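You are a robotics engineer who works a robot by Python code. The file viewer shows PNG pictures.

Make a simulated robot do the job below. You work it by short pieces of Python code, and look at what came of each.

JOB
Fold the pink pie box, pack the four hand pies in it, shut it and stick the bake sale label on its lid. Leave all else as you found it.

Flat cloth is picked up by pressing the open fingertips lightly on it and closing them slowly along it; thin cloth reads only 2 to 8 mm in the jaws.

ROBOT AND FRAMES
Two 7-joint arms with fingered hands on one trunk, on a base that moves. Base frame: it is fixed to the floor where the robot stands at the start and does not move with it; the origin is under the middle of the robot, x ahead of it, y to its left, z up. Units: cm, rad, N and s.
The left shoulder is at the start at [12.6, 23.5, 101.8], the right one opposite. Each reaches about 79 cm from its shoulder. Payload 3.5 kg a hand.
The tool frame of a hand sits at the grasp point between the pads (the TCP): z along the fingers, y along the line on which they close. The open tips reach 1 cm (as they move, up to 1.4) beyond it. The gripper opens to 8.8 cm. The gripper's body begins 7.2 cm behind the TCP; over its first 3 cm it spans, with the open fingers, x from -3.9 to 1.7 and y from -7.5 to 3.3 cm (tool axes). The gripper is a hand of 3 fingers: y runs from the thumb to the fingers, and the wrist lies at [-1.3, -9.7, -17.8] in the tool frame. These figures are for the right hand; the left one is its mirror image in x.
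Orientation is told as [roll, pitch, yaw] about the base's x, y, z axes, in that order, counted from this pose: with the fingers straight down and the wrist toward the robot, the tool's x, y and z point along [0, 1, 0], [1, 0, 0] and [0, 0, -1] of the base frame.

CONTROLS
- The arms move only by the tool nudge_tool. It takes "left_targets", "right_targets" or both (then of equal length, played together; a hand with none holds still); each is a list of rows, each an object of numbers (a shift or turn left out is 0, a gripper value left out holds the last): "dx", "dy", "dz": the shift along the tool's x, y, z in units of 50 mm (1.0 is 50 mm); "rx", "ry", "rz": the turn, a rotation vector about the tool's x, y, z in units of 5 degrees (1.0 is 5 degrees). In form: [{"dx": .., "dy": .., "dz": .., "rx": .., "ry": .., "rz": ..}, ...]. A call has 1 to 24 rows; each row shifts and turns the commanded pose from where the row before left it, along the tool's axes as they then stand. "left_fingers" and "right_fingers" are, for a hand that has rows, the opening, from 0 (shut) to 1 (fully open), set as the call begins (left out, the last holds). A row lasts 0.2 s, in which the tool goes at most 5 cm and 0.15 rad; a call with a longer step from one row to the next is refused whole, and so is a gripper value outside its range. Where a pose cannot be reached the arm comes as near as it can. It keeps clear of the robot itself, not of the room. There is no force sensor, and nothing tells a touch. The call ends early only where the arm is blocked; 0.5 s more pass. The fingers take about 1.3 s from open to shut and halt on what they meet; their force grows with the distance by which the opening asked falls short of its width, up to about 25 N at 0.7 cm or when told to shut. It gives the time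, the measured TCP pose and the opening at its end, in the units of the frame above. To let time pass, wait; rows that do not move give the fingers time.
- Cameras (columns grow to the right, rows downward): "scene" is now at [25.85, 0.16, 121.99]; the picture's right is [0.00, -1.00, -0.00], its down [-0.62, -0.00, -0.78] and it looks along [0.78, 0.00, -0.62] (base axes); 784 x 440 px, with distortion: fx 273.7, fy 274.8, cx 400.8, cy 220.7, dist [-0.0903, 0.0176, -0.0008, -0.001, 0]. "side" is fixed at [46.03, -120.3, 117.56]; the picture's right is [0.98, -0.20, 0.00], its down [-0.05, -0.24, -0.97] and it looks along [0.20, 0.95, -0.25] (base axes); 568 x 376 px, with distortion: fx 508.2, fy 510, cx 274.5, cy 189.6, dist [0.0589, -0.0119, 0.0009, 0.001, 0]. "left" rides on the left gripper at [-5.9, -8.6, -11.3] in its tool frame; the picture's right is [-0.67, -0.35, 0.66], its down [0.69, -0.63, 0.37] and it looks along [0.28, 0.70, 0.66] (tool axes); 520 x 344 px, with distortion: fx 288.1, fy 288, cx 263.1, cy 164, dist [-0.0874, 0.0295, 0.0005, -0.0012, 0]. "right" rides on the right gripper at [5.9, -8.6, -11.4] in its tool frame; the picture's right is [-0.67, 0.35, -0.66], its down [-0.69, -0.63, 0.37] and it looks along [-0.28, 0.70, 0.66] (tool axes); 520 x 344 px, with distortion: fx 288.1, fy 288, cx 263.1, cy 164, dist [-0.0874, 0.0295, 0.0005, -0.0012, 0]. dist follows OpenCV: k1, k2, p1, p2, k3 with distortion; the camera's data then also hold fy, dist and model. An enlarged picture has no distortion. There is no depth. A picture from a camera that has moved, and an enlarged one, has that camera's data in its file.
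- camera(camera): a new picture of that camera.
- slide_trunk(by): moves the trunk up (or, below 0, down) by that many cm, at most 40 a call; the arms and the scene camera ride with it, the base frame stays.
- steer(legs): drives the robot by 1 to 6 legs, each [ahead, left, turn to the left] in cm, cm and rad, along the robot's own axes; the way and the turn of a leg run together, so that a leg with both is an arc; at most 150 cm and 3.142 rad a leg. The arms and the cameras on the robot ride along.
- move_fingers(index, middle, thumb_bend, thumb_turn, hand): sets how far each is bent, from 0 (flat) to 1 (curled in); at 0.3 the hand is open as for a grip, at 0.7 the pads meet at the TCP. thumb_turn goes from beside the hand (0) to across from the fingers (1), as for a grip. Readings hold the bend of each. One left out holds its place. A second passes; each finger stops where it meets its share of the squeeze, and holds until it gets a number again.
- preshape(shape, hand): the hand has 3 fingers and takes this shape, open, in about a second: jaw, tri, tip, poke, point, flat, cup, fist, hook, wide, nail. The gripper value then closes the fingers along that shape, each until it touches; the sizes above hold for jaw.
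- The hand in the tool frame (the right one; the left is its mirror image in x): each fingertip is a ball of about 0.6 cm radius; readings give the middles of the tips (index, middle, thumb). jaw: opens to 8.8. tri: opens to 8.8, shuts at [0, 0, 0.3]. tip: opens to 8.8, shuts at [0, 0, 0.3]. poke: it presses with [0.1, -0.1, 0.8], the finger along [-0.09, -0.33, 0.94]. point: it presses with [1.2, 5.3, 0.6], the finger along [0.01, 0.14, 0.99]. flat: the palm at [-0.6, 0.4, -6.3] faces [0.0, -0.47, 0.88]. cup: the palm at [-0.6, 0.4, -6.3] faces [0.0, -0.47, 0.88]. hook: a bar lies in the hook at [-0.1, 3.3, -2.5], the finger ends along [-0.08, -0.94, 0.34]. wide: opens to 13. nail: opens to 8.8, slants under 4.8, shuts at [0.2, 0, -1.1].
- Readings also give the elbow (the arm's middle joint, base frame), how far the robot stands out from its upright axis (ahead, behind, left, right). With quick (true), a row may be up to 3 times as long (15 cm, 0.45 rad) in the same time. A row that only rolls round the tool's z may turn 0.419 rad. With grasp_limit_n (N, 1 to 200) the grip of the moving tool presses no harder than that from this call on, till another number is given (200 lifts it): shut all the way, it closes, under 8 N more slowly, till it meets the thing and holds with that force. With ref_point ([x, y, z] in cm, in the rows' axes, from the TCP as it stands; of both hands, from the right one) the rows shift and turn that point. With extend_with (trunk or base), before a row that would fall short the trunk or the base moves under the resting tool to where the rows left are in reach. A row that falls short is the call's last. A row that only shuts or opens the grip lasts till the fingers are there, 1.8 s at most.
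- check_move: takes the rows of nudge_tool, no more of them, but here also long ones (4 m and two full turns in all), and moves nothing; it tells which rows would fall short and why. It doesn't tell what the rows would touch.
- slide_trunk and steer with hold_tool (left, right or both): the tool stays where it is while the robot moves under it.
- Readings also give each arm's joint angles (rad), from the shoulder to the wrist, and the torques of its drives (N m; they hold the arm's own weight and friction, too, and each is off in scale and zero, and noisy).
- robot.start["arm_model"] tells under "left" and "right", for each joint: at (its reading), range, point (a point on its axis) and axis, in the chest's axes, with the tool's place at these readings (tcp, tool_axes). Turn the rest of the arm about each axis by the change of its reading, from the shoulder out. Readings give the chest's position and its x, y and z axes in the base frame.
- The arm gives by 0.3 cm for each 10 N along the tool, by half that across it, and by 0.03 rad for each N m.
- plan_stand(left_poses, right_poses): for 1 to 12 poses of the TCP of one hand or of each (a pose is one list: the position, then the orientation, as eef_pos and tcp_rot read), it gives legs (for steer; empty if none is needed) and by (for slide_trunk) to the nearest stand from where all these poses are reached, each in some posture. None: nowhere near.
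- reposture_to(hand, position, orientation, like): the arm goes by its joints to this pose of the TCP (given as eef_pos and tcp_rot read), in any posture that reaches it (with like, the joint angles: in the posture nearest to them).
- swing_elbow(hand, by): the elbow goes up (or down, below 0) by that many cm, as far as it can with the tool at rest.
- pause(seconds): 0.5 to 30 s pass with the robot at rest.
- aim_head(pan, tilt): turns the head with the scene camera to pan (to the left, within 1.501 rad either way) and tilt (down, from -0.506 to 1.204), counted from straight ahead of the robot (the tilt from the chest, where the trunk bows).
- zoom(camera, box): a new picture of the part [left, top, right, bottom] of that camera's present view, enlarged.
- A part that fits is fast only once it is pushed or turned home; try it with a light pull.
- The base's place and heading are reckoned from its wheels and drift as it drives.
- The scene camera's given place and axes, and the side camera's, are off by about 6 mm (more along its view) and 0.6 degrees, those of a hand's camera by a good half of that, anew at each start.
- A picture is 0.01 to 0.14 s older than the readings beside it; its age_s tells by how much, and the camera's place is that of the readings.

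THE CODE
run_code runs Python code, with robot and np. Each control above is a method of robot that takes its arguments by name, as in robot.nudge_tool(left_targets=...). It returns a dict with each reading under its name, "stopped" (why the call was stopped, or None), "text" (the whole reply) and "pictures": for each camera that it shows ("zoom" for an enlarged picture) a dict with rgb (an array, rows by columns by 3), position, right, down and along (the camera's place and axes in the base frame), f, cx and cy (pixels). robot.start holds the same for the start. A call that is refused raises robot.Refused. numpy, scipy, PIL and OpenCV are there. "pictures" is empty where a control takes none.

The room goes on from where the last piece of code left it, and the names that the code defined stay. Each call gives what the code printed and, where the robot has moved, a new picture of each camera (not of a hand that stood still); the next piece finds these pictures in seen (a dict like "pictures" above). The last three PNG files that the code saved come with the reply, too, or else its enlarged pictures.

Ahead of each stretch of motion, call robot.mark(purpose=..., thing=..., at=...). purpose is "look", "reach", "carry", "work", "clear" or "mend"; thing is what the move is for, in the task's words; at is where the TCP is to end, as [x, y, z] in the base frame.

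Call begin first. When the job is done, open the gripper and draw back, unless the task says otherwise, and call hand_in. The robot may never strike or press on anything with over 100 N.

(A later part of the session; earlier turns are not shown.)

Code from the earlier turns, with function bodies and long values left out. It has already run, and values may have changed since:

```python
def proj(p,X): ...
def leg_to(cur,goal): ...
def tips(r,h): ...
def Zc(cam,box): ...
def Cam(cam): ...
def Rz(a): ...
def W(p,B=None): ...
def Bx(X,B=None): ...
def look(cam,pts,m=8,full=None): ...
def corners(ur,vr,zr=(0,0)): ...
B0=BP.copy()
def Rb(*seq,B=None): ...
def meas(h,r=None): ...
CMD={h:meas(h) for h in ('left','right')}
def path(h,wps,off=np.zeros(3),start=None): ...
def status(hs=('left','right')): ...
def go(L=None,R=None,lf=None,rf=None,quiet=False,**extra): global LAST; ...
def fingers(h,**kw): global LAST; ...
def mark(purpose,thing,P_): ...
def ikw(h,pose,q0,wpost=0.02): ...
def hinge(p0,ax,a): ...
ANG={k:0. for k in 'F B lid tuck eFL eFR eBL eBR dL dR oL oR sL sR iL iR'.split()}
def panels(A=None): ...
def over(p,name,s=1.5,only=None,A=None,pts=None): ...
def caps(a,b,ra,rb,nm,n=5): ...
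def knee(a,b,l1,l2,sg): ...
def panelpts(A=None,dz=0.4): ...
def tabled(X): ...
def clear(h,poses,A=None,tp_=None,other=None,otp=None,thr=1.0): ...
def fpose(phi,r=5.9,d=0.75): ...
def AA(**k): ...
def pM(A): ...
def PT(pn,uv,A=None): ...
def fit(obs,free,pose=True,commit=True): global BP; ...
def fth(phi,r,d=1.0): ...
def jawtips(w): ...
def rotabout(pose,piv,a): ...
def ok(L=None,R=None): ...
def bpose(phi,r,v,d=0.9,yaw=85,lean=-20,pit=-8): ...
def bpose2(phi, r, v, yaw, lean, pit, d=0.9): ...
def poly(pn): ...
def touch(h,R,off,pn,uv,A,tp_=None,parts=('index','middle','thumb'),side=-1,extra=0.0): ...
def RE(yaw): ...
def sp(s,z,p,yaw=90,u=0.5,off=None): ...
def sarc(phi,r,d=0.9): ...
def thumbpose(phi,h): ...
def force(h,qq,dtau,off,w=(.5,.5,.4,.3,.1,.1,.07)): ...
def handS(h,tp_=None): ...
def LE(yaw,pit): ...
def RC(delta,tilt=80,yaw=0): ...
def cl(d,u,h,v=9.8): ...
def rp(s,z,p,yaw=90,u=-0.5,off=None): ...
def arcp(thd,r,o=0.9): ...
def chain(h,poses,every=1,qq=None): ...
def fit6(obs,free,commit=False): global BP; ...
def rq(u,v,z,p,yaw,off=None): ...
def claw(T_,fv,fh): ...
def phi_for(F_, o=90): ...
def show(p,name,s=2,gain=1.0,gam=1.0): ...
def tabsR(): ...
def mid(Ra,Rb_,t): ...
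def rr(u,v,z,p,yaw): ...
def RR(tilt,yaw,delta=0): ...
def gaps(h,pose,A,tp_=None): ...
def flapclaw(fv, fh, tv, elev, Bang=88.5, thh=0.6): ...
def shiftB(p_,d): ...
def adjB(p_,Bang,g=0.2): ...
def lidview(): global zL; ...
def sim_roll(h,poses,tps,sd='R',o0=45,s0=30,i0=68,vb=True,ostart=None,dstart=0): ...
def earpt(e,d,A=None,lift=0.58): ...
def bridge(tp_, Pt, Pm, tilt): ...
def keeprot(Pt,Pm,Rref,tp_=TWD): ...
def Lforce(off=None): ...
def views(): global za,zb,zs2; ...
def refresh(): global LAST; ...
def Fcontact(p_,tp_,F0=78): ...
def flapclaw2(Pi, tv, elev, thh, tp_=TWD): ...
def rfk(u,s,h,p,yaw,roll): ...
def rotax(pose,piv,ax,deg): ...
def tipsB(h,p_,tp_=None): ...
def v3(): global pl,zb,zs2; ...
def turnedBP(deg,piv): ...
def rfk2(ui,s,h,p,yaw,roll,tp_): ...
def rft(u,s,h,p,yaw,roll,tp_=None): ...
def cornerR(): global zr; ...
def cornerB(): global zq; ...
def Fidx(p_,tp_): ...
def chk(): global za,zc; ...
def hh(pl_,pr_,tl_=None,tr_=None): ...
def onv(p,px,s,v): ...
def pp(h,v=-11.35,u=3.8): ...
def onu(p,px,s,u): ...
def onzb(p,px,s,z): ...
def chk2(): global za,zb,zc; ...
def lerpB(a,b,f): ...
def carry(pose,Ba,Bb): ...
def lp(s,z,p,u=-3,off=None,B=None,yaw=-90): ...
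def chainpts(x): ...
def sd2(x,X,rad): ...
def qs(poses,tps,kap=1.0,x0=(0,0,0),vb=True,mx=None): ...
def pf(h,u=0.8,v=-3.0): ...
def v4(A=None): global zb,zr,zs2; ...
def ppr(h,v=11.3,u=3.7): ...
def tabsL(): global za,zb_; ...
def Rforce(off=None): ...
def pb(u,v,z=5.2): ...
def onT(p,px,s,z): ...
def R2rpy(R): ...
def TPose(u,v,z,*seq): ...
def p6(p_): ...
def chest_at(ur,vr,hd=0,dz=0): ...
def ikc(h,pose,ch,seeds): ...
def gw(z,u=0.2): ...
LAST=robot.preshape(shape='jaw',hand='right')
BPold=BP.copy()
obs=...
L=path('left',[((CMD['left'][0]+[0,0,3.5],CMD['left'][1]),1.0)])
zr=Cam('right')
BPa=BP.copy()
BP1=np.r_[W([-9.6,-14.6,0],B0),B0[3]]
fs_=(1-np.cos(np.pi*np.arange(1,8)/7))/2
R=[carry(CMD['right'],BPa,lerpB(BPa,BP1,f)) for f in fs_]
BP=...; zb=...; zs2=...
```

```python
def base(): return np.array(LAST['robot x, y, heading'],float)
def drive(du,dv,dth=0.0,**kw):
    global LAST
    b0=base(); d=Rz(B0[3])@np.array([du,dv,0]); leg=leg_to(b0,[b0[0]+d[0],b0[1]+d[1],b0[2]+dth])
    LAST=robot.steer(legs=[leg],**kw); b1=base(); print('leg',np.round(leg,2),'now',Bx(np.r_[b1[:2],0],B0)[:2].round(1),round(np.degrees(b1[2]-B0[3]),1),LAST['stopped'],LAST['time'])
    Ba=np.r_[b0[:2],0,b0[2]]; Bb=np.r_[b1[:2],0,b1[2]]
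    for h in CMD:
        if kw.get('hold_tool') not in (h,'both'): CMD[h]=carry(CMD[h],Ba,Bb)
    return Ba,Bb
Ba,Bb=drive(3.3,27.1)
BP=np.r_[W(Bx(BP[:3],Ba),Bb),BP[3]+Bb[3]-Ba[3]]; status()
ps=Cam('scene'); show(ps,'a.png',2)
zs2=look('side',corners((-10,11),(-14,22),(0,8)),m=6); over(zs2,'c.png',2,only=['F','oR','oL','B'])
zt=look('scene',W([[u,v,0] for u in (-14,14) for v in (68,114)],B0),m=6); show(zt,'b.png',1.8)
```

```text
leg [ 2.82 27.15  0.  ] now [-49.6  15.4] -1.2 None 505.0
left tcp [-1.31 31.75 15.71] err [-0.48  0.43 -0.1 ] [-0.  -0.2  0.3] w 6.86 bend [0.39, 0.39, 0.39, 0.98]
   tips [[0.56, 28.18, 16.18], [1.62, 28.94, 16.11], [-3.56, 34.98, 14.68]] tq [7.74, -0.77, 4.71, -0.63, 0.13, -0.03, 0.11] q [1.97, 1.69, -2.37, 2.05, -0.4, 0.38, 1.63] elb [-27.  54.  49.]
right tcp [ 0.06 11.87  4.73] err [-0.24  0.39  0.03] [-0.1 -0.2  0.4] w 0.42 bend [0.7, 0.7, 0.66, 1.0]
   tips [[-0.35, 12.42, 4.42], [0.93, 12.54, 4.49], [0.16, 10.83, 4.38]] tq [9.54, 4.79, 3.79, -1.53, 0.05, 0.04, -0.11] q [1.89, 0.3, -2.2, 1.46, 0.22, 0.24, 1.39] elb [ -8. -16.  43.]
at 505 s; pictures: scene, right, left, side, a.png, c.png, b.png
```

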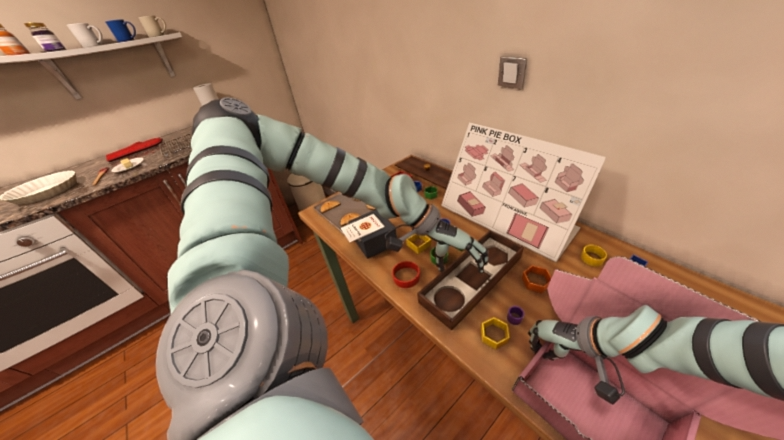

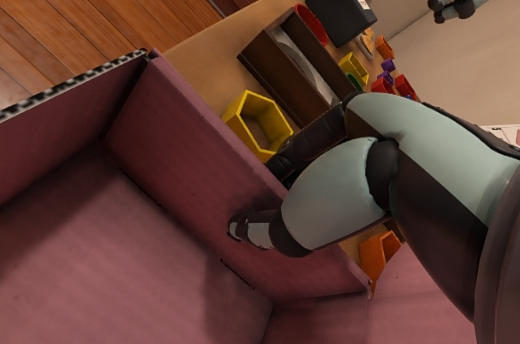

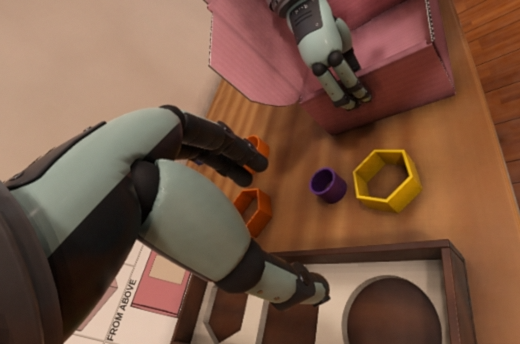

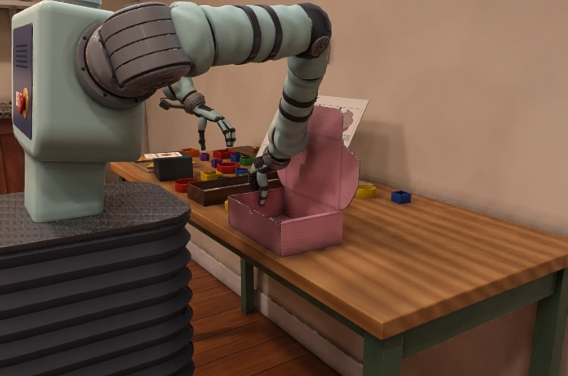

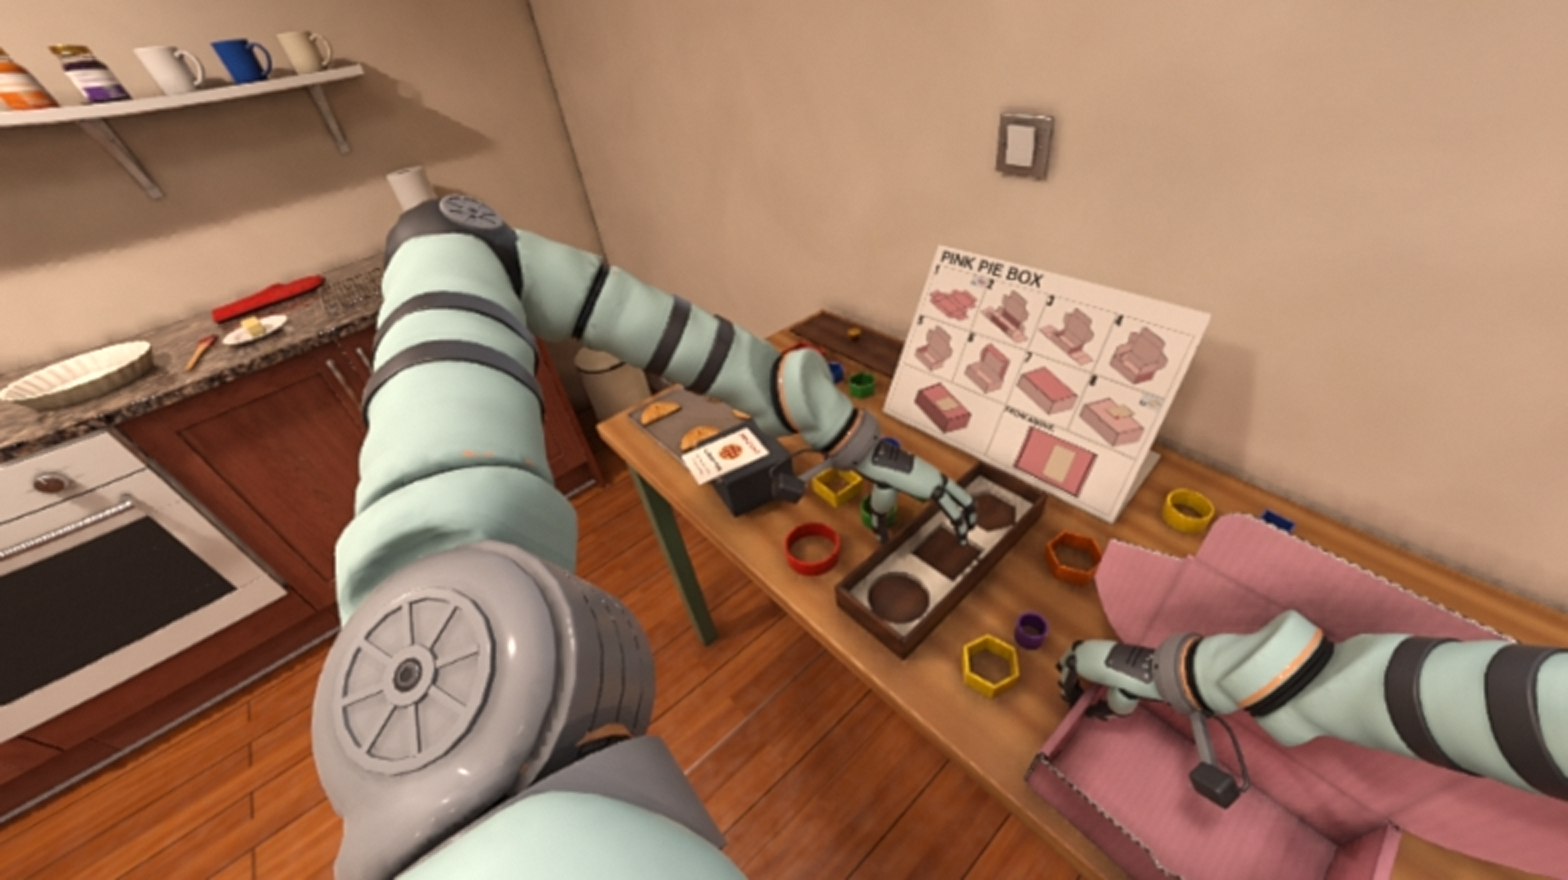

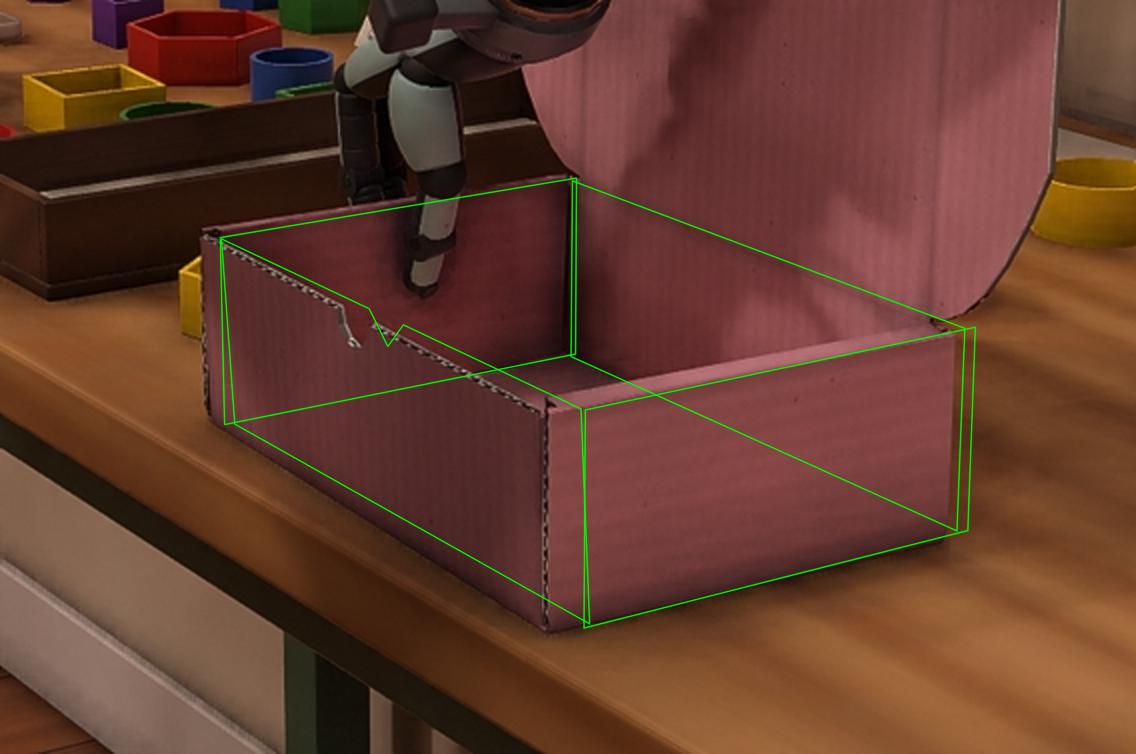

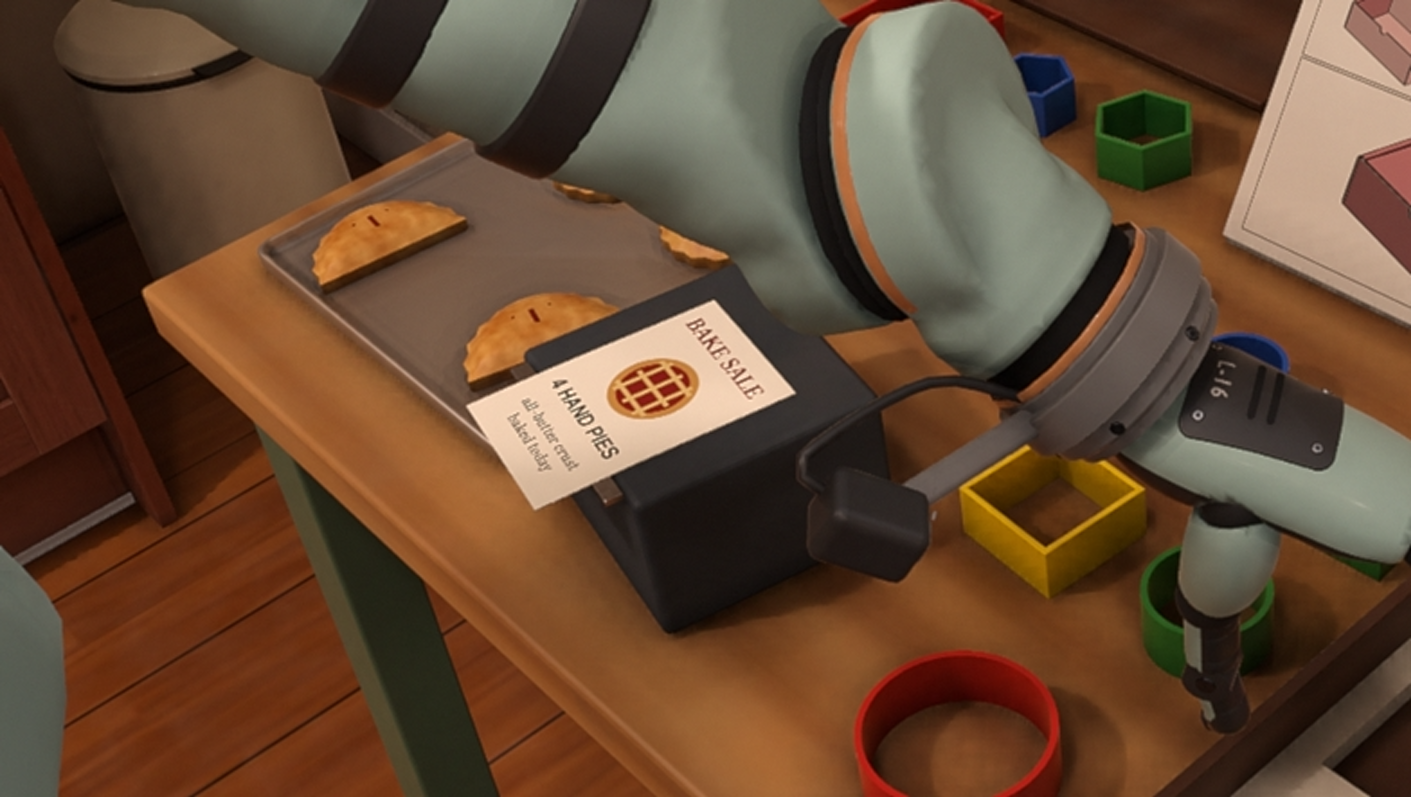

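```python
CMD['left']=meas('left'); m_r=meas('right'); CMD['right']=(m_r[0]-[0,0,0.03],m_r[1])
c0=CMD['right']
rest=TPose(-49.6+33,15.4-45,14.5,'y',-3,'z',88)
R=[c0]+path('right',[(shiftB(c0,[0,0,1.5]),1.5),(shiftB(c0,[0,0,4.8]),1.7),(shiftB(c0,[-1,-4,6.8]),2.4),(rest,4.6)])
print(len(R),[gaps('right',p_,ANG,jawtips(3.5)) for p_ in R[:8]])
if ok(None,R):
    mark('clear','pie box',rest[0])
    go(None,R,rf=0.42,grasp_limit_n=200)
    zb=look('scene',corners((-10,11),(-14,14),(0,9)),m=4); over(zb,'a.png',1.6)
    zc=look('side',corners((-8.8,-7),(10.9,12.6),(6.5,7.5)),m=3); show(zc,'b.png',1.8,2.2,0.75)
    zd=look('side',corners((-9.4,-7),(-12.1,-10.9),(6.5,7.5)),m=3); show(zd,'c.png',1.8,2.2,0.75)
```

```text
18 [{'thumb/eFL': 0.95, 'wrist/tuck': 1.22, 'thumb/sL': 1.4}, {'thumb/eFL': 0.98, 'thumb/sL': 1.13, 'wrist/tuck': 1.23}, {'thumb/sL': 0.97, 'wrist/tuck': 1.23}, {'wrist/tuck': 1.24}, {}, {}, {}, {}]
check n=18: every row is in reach
t 510.9
left tcp [-1.26 31.38 15.8 ] err [ 0.05 -0.36  0.09] [ 0.2  0.2 -0.1] w 6.86 bend [0.39, 0.39, 0.39, 0.98]
   tips [[0.6, 27.81, 16.26], [1.66, 28.57, 16.18], [-3.5, 34.62, 14.79]] tq [7.09, -0.64, 4.92, -1.13, 0.21, -0.02, 0.1] q [1.98, 1.69, -2.37, 2.05, -0.4, 0.39, 1.63] elb [-27.  54.  49.]
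right tcp [-10.59 -42.03  14.47] err [ 0.   -0.11 -0.03] [-0.  -0.1  0.1] w 3.56 bend [0.54, 0.53, 0.54, 1.0]
   tips [[-11.0, -39.59, 14.3], [-9.61, -39.53, 14.3], [-10.51, -44.64, 14.09]] tq [3.72, 0.28, 4.15, -1.2, 0.29, 0.21, 0.04] q [1.71, 1.86, -2.15, 1.7, -0.88, 1.32, 0.81] elb [-34. -50.  47.]
at 511 s; pictures: scene, right, side, a.png, b.png, c.png
```

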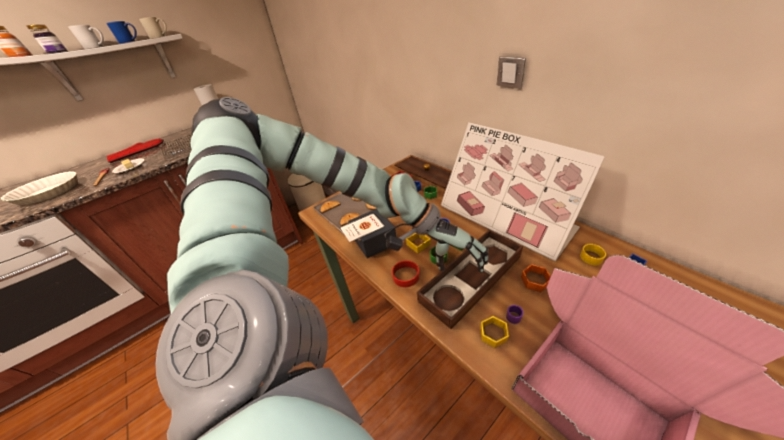

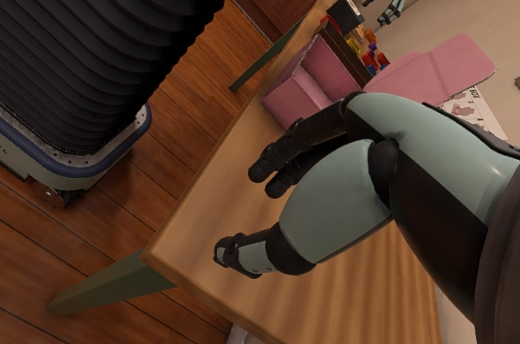

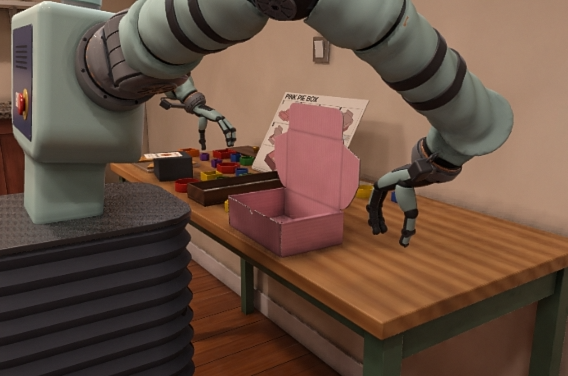

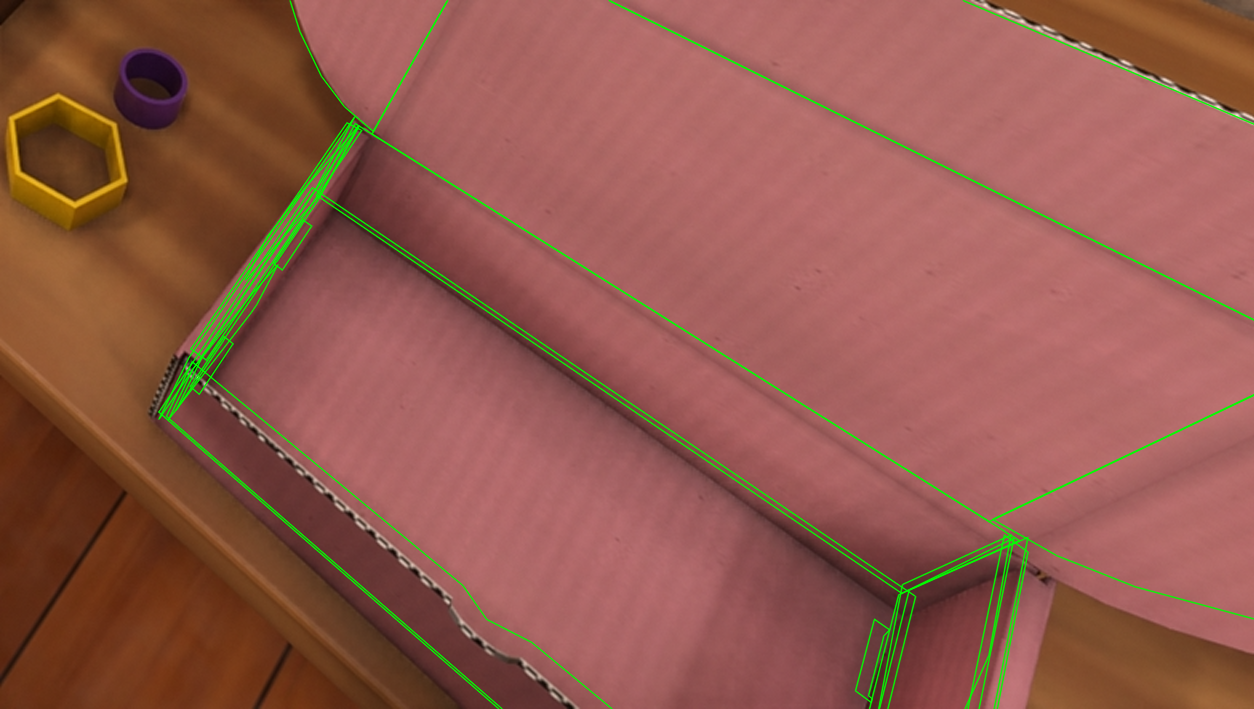

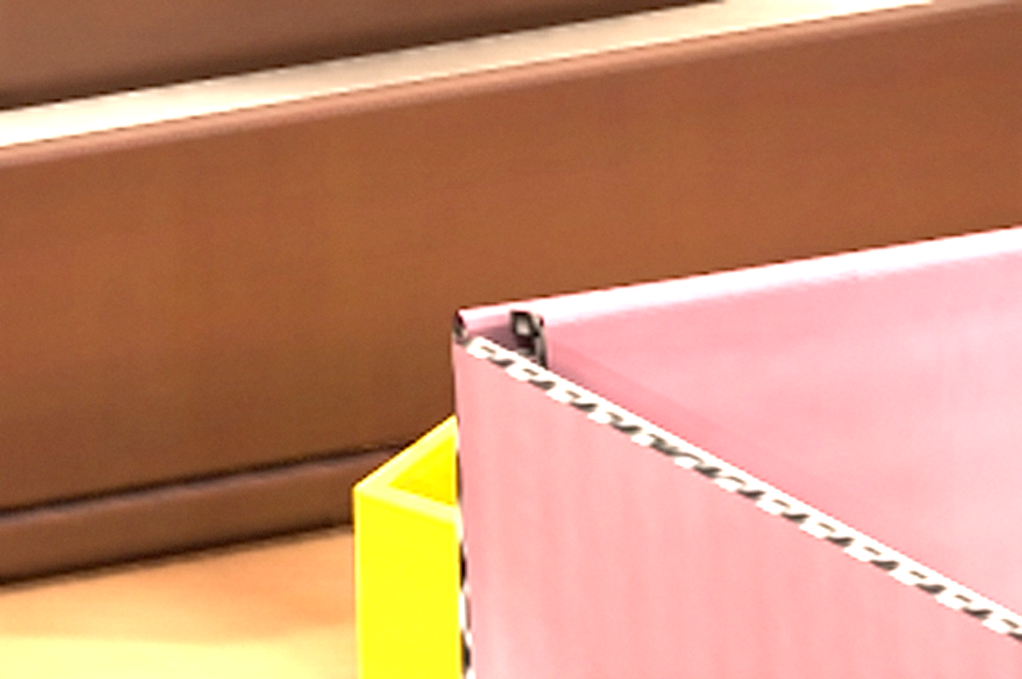

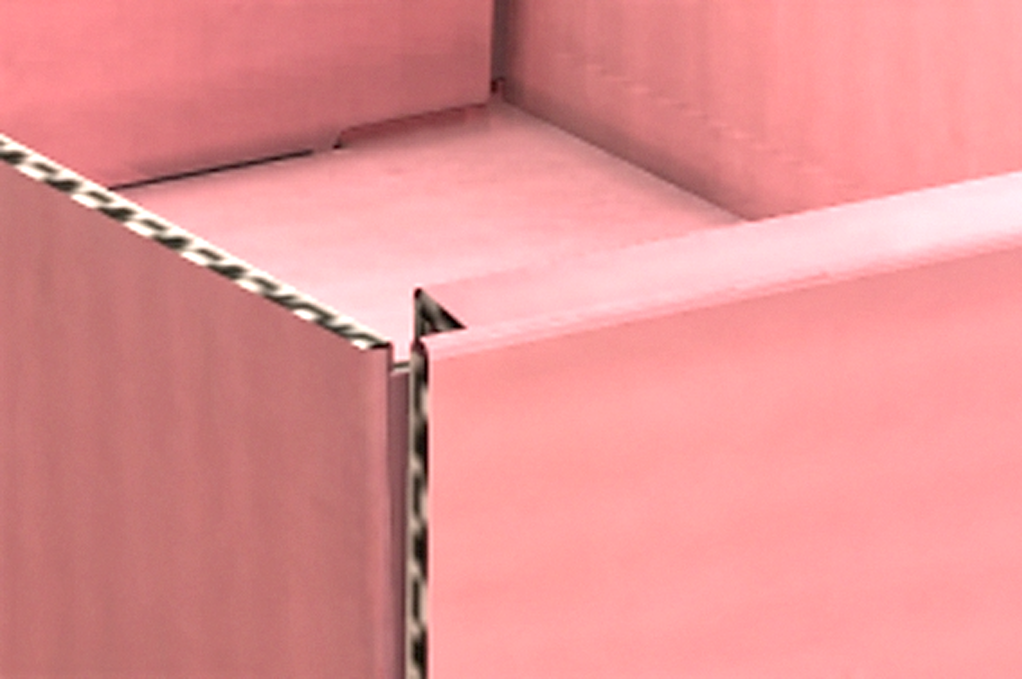

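```python
mark('reach','hand pies',W([-3,69,15.8],B0))
b=Bx(np.r_[base()[:2],0],B0)
Ba,Bb=drive(-45.5-b[0],41-b[1])
LAST=robot.aim_head(pan=0.22,tilt=0.76)
CMD['left']=meas('left'); CMD['right']=meas('right'); print(Bx(np.r_[base()[:2],0],B0),base())
ps=Cam('scene'); show(ps,'a.png',2)
zt=look('scene',W([[u,v,0] for u in (-13,11) for v in (86,113)],B0),m=6); show(zt,'b.png',1.8)
zb=look('scene',corners((-10,11),(-14,14),(0,9)),m=4); over(zb,'c.png',1.6)
```

```text
leg [ 3.58 25.74  0.  ] now [-45.6  41.2] -0.8 None 513.2
[-45.604  41.228 -78.19 ] [23.31  -0.98   0.365]
at 515 s; pictures: scene, right, left, side, a.png, b.png, c.png
```

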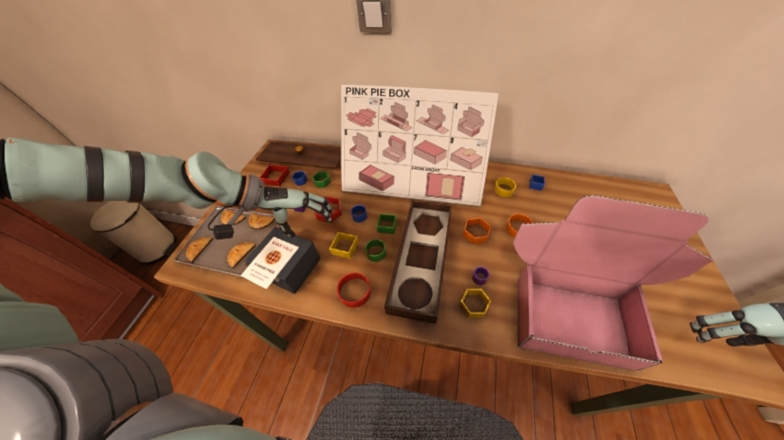

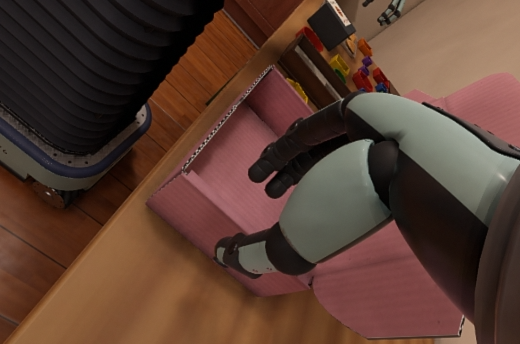

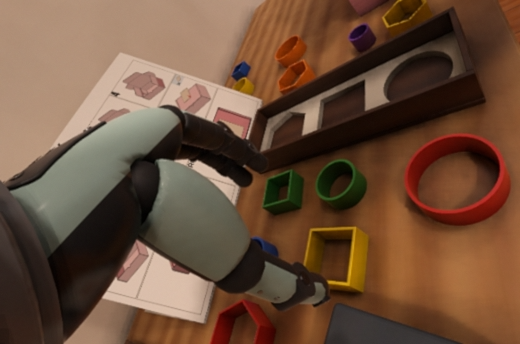

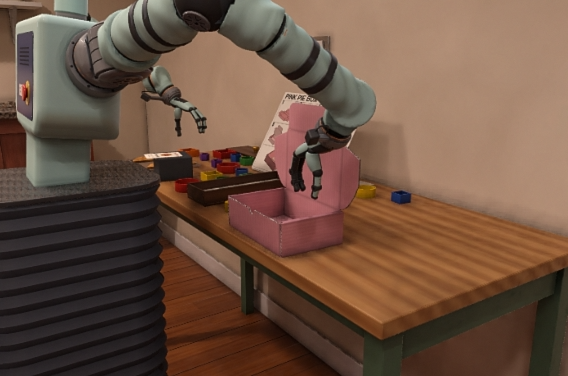

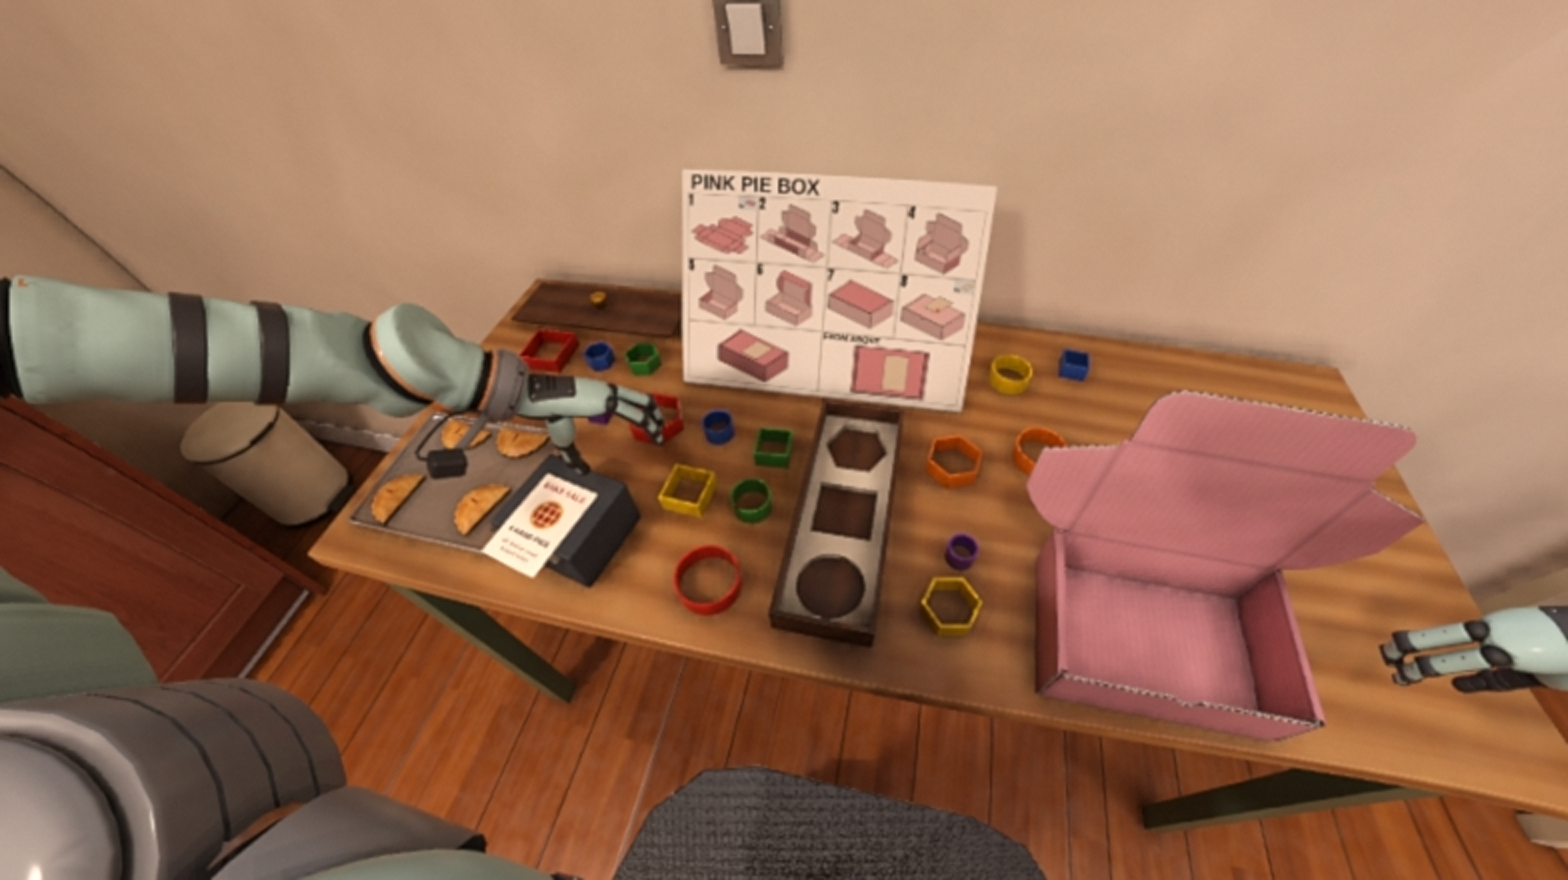

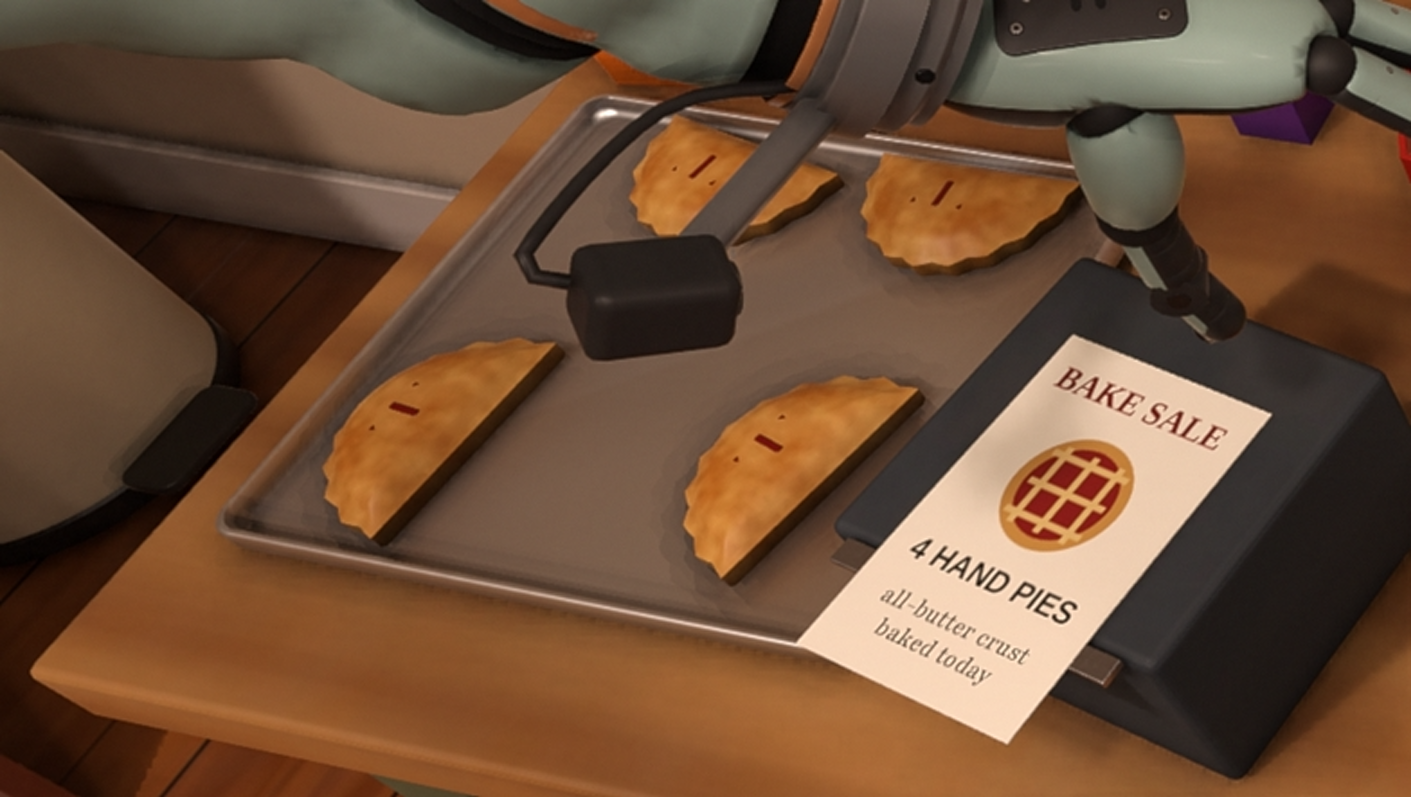

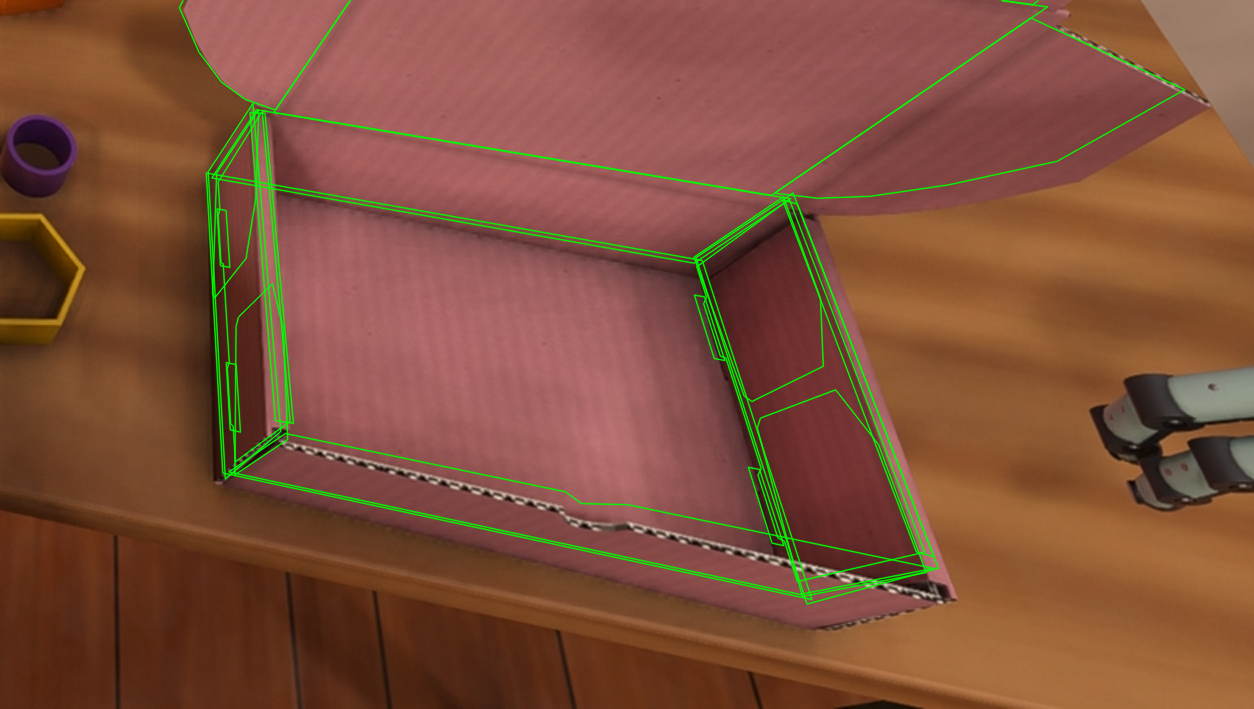

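```python
tl_=tips(LAST,'left'); tr_=tips(LAST,'right')
z1=look('scene',tl_,m=12); over(z1,'a.png',1.5,only=[],pts=tl_)
z2=look('scene',tr_,m=12); over(z2,'b.png',1.5,only=[],pts=tr_)
zr=look('right',corners((-9,9),(-13,13),(0,8)),m=6); over(zr,'c.png',2,only=['F','oR','oL','B','sR','sL'])
print(proj(z1,tl_)*1.5,proj(z2,tr_)*1.5)
```

```text
[[874.021 248.553]
 [851.843 185.266]
 [308.298 479.623]] [[341.519 376.685]
 [255.476 220.188]
 [933.368 447.207]]
at 515 s; pictures: a.png, b.png, c.png
```

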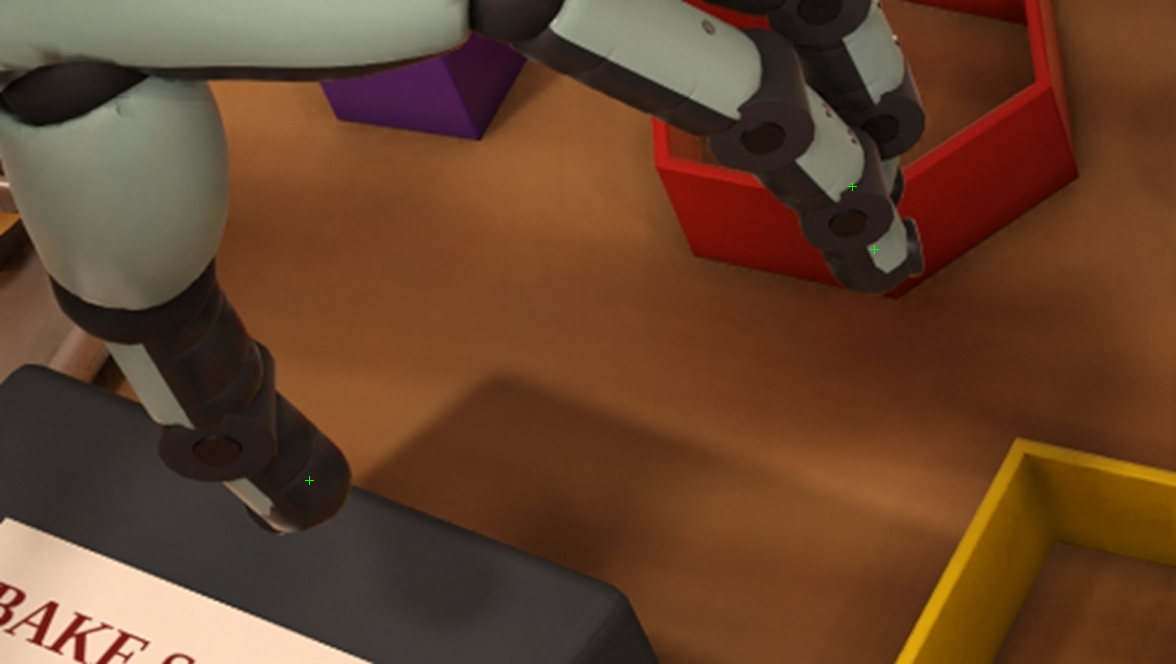

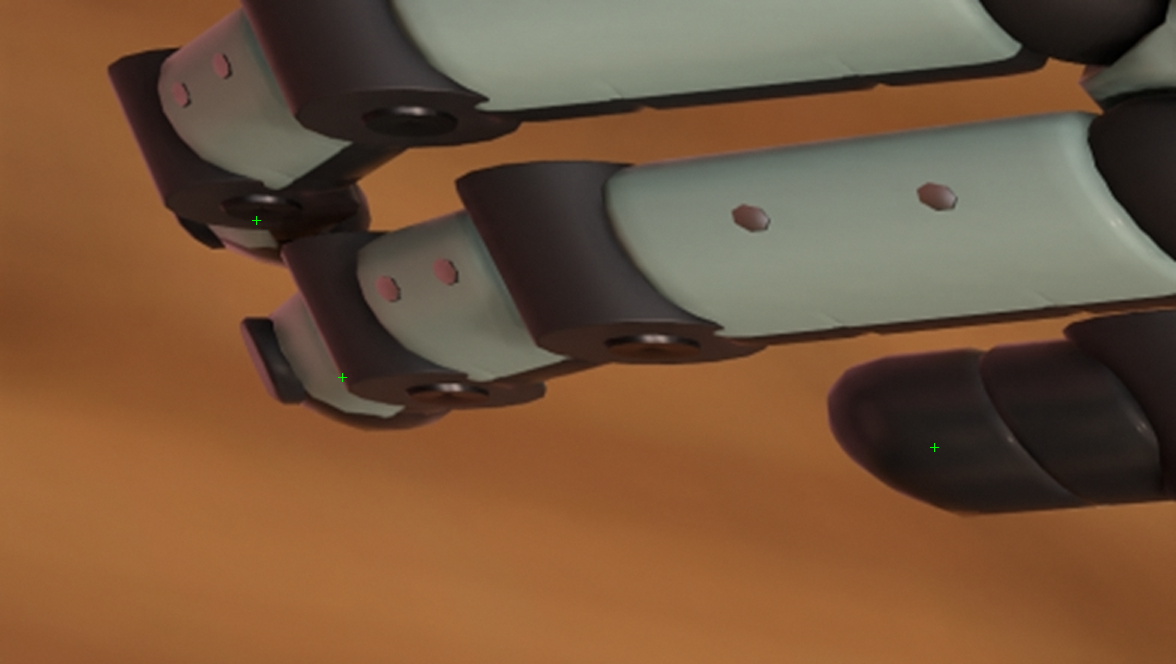

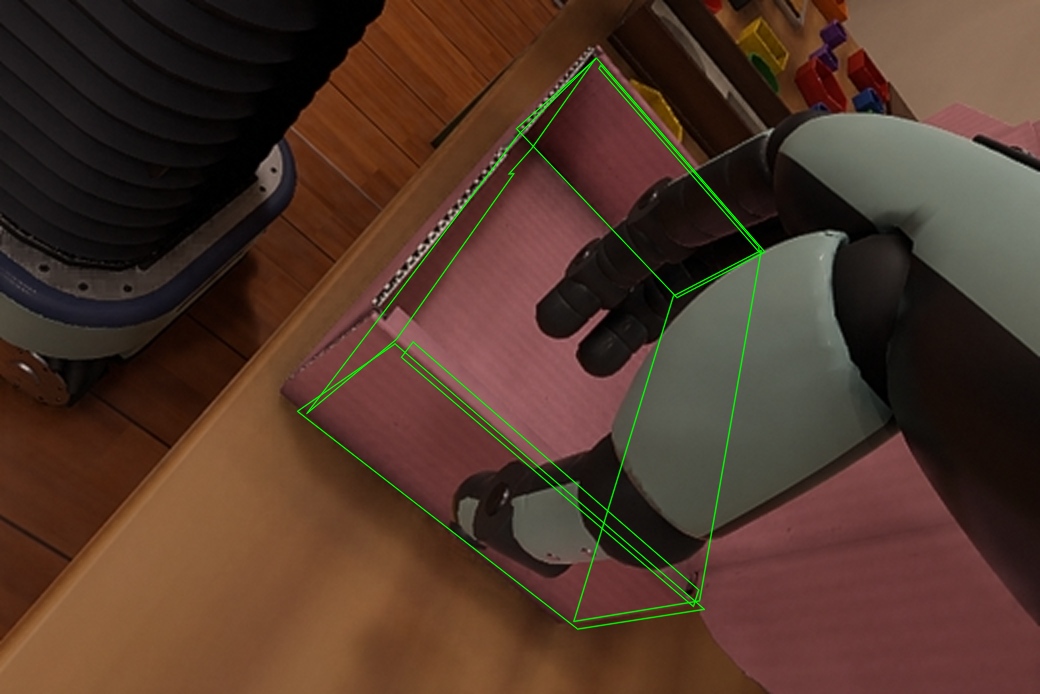

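```python
BPold=BP.copy()
obs=[(zb,1.6,[('oL',(-7.8,18.95,-0.15),(275,431)),('oL',(-7.8,11.9,-0.15),(218,481)),('oR',(7.8,-18.95,-0.15),(815,216)),('oR',(-7.8,-18.95,-0.15),(952,598)),('oR',(-7.8,-11.9,-0.15),(815,629)),('F',(-14.75,11.5,-0.15),(283,443)),('F',(-14.75,-11.5,-0.15),(942,601))]),
     (zr,2,[('oR',(-7.8,-18.95,-0.15),(378,312)),('oR',(-7.8,-11.9,-0.3),(282,392)),('oL',(-7.8,18.95,-0.15),(599,46))])]
fit(obs,['F']); print(Bx(BP[:3],BPold),np.degrees(BP[3]-BPold[3]))
# pie straight-edge corners (top of edge, bottom of edge) and outline
zp={}
for nm,c in (('A',(-6,106.5)),('B',(5.5,103.5)),('C',(5.8,94)),('D',(-6,95))):
    zp[nm]=look('scene',W([[c[0]+a,c[1]+b,z] for a in (-4.8,4.8) for b in (-4.8,4.8) for z in (0,2)],B0),m=0)
from PIL import Image
im=np.vstack([np.hstack([zp['A']['rgb'],zp['B']['rgb']]),np.hstack([zp['D']['rgb'],zp['C']['rgb']])]) if len({z['rgb'].shape for z in zp.values()})==1 else None
print([z['rgb'].shape for z in zp.values()])
Image.fromarray((255*np.clip(im/255*1.5,0,1)**0.85).astype(np.uint8)).save('a.png')
for nm,px,z in (('A1',(375,537),0.8),('A2',(557,342),0.8),('A1b',(381,545),0.0),('A2b',(565,355),0.0),('D1',(723,577),0.8),('D2',(918,389),0.8),('D1b',(729,586),0),('D2b',(924,401),0),('B1',(675,117),0.8),('B2',(838,172),0.8),('C1',(884,153),0.8),('C2',(1080,180),0.8)):
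    print(nm,onT(zt,px,1.8,z).round(2))
```

```text
pose in T [-6.49 12.25 -0.  ] rot -2.1 {'F': 86.7} res [0.2  0.05 0.11 0.14 0.05 0.13 0.1  0.32 0.25 0.38]
[-0.605 -0.034  0.   ] -1.9778970994678302
[(443, 784, 3), (443, 784, 3), (443, 784, 3), (443, 784, 3)]
A1 [-10.74 106.4    0.8 ]
A2 [ -2.61 105.69   0.8 ]
A1b [-10.66 106.85   0.  ]
A2b [ -2.63 105.89   0.  ]
D1 [-9.75 94.04  0.8 ]
D2 [-1.9  91.88  0.8 ]
D1b [-9.69 94.34  0.  ]
D2b [-1.89 92.06  0.  ]
B1 [  7.67 108.3    0.8 ]
B2 [  6.38 100.38   0.8 ]
C1 [ 7.56 99.2   0.8 ]
C2 [ 7.76 91.14  0.8 ]
at 515 s; pictures: a.png
```

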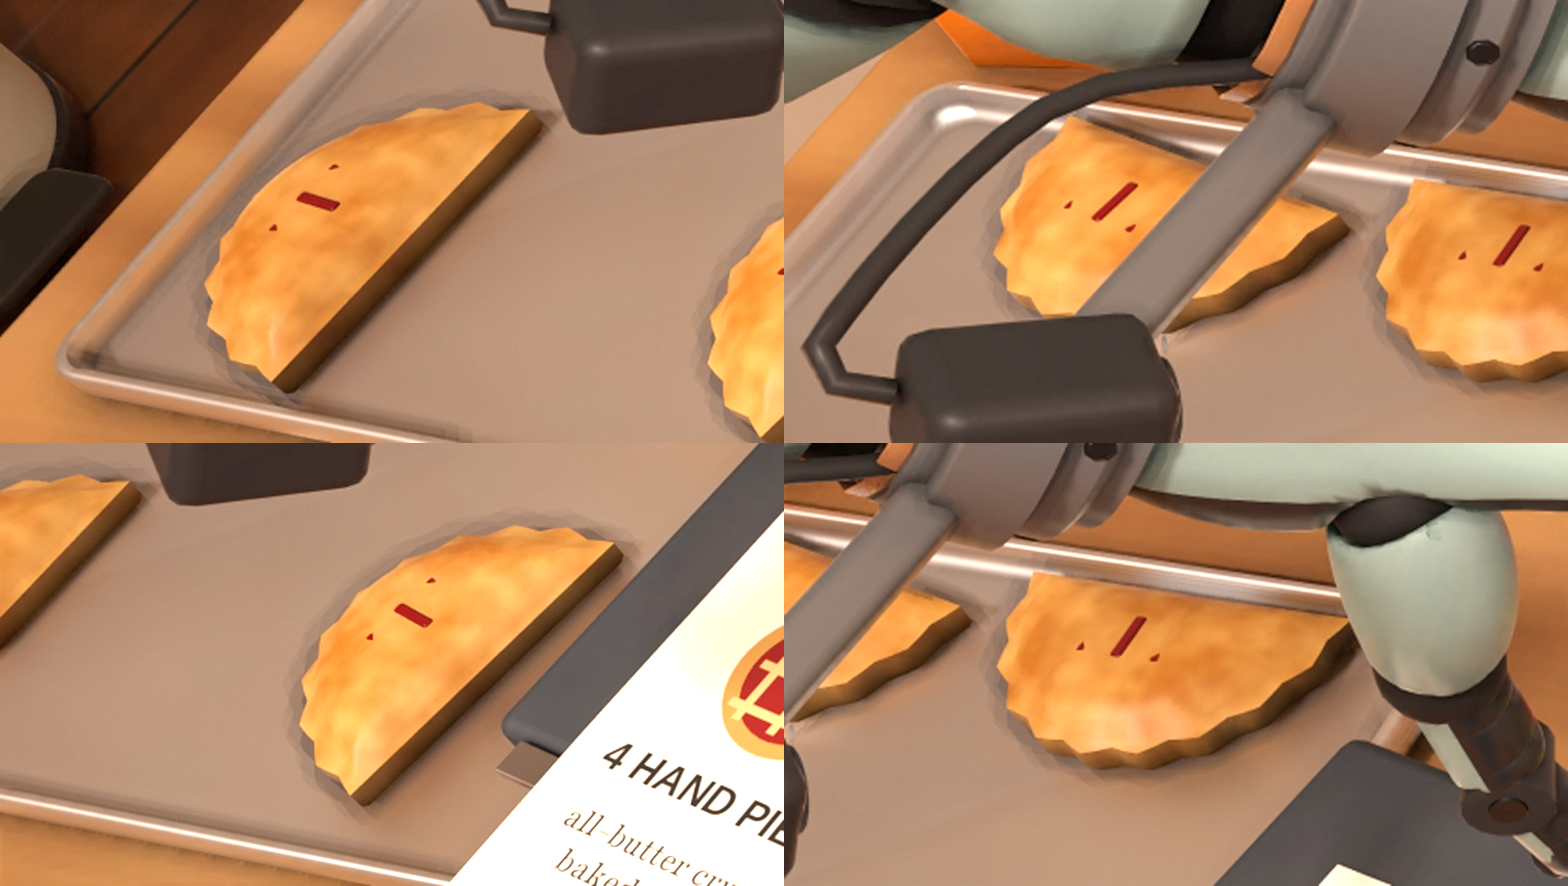

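```python
zS=Zc('side',[125,140,215,185]); show(zS,'a.png',2,1.6,0.8)
for nm,px in (('rim back L',(620,97)),('rim back mid',(870,131)),('rim back R',(1060,160)),('rim left back',(583,104)),('rim left front',(222,520)),('rim front L',(245,541)),('rim front R',(790,641)),('rim right',(1118,250))):
    print(nm,[onT(zt,px,1.8,z).round(1).tolist()[:2] for z in (0.3,0.7,1.1)])
for nm,px in (('A apex',(345,425)),('A apex2',(395,375)),('D apex',(715,440)),('D apex2',(760,400)),('C apex',(915,268)),('C apex2',(950,265)),('B apex',(660,235))):
    print(nm,onT(zt,px,1.8,0.4).round(2))
zC=look('scene',W([[u,v,z] for u in (5,10) for v in (92,102) for z in (0,1)],B0),m=0); show(zC,'b.png',1.6,1.6,0.85)
zA=look('scene',W([[u,v,z] for u in (-12,-4) for v in (106,113) for z in (0,1)],B0),m=0); show(zA,'c.png',1.6,1.6,0.85)
```

```text
rim back L [[8.5, 111.7], [8.3, 111.2], [8.0, 110.8]]
rim back mid [[8.8, 100.9], [8.5, 100.5], [8.2, 100.1]]
rim back R [[8.9, 92.8], [8.6, 92.5], [8.3, 92.1]]
rim left back [[7.9, 112.9], [7.7, 112.4], [7.4, 112.0]]
rim left front [[-11.0, 112.6], [-11.2, 112.1], [-11.3, 111.6]]
rim front L [[-11.6, 111.2], [-11.7, 110.7], [-11.8, 110.2]]
rim front R [[-11.2, 90.9], [-11.3, 90.6], [-11.5, 90.3]]
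rim right [[5.3, 88.5], [5.1, 88.2], [4.8, 87.8]]
A apex [ -6.95 111.11   0.4 ]
A apex2 [ -4.78 110.89   0.4 ]
D apex [-4.95 97.94  0.4 ]
D apex2 [-3.18 97.41  0.4 ]
C apex [ 3.08 95.3   0.4 ]
C apex2 [ 3.45 94.11  0.4 ]
B apex [  2.63 105.58   0.4 ]
at 515 s; pictures: a.png, b.png, c.png
```

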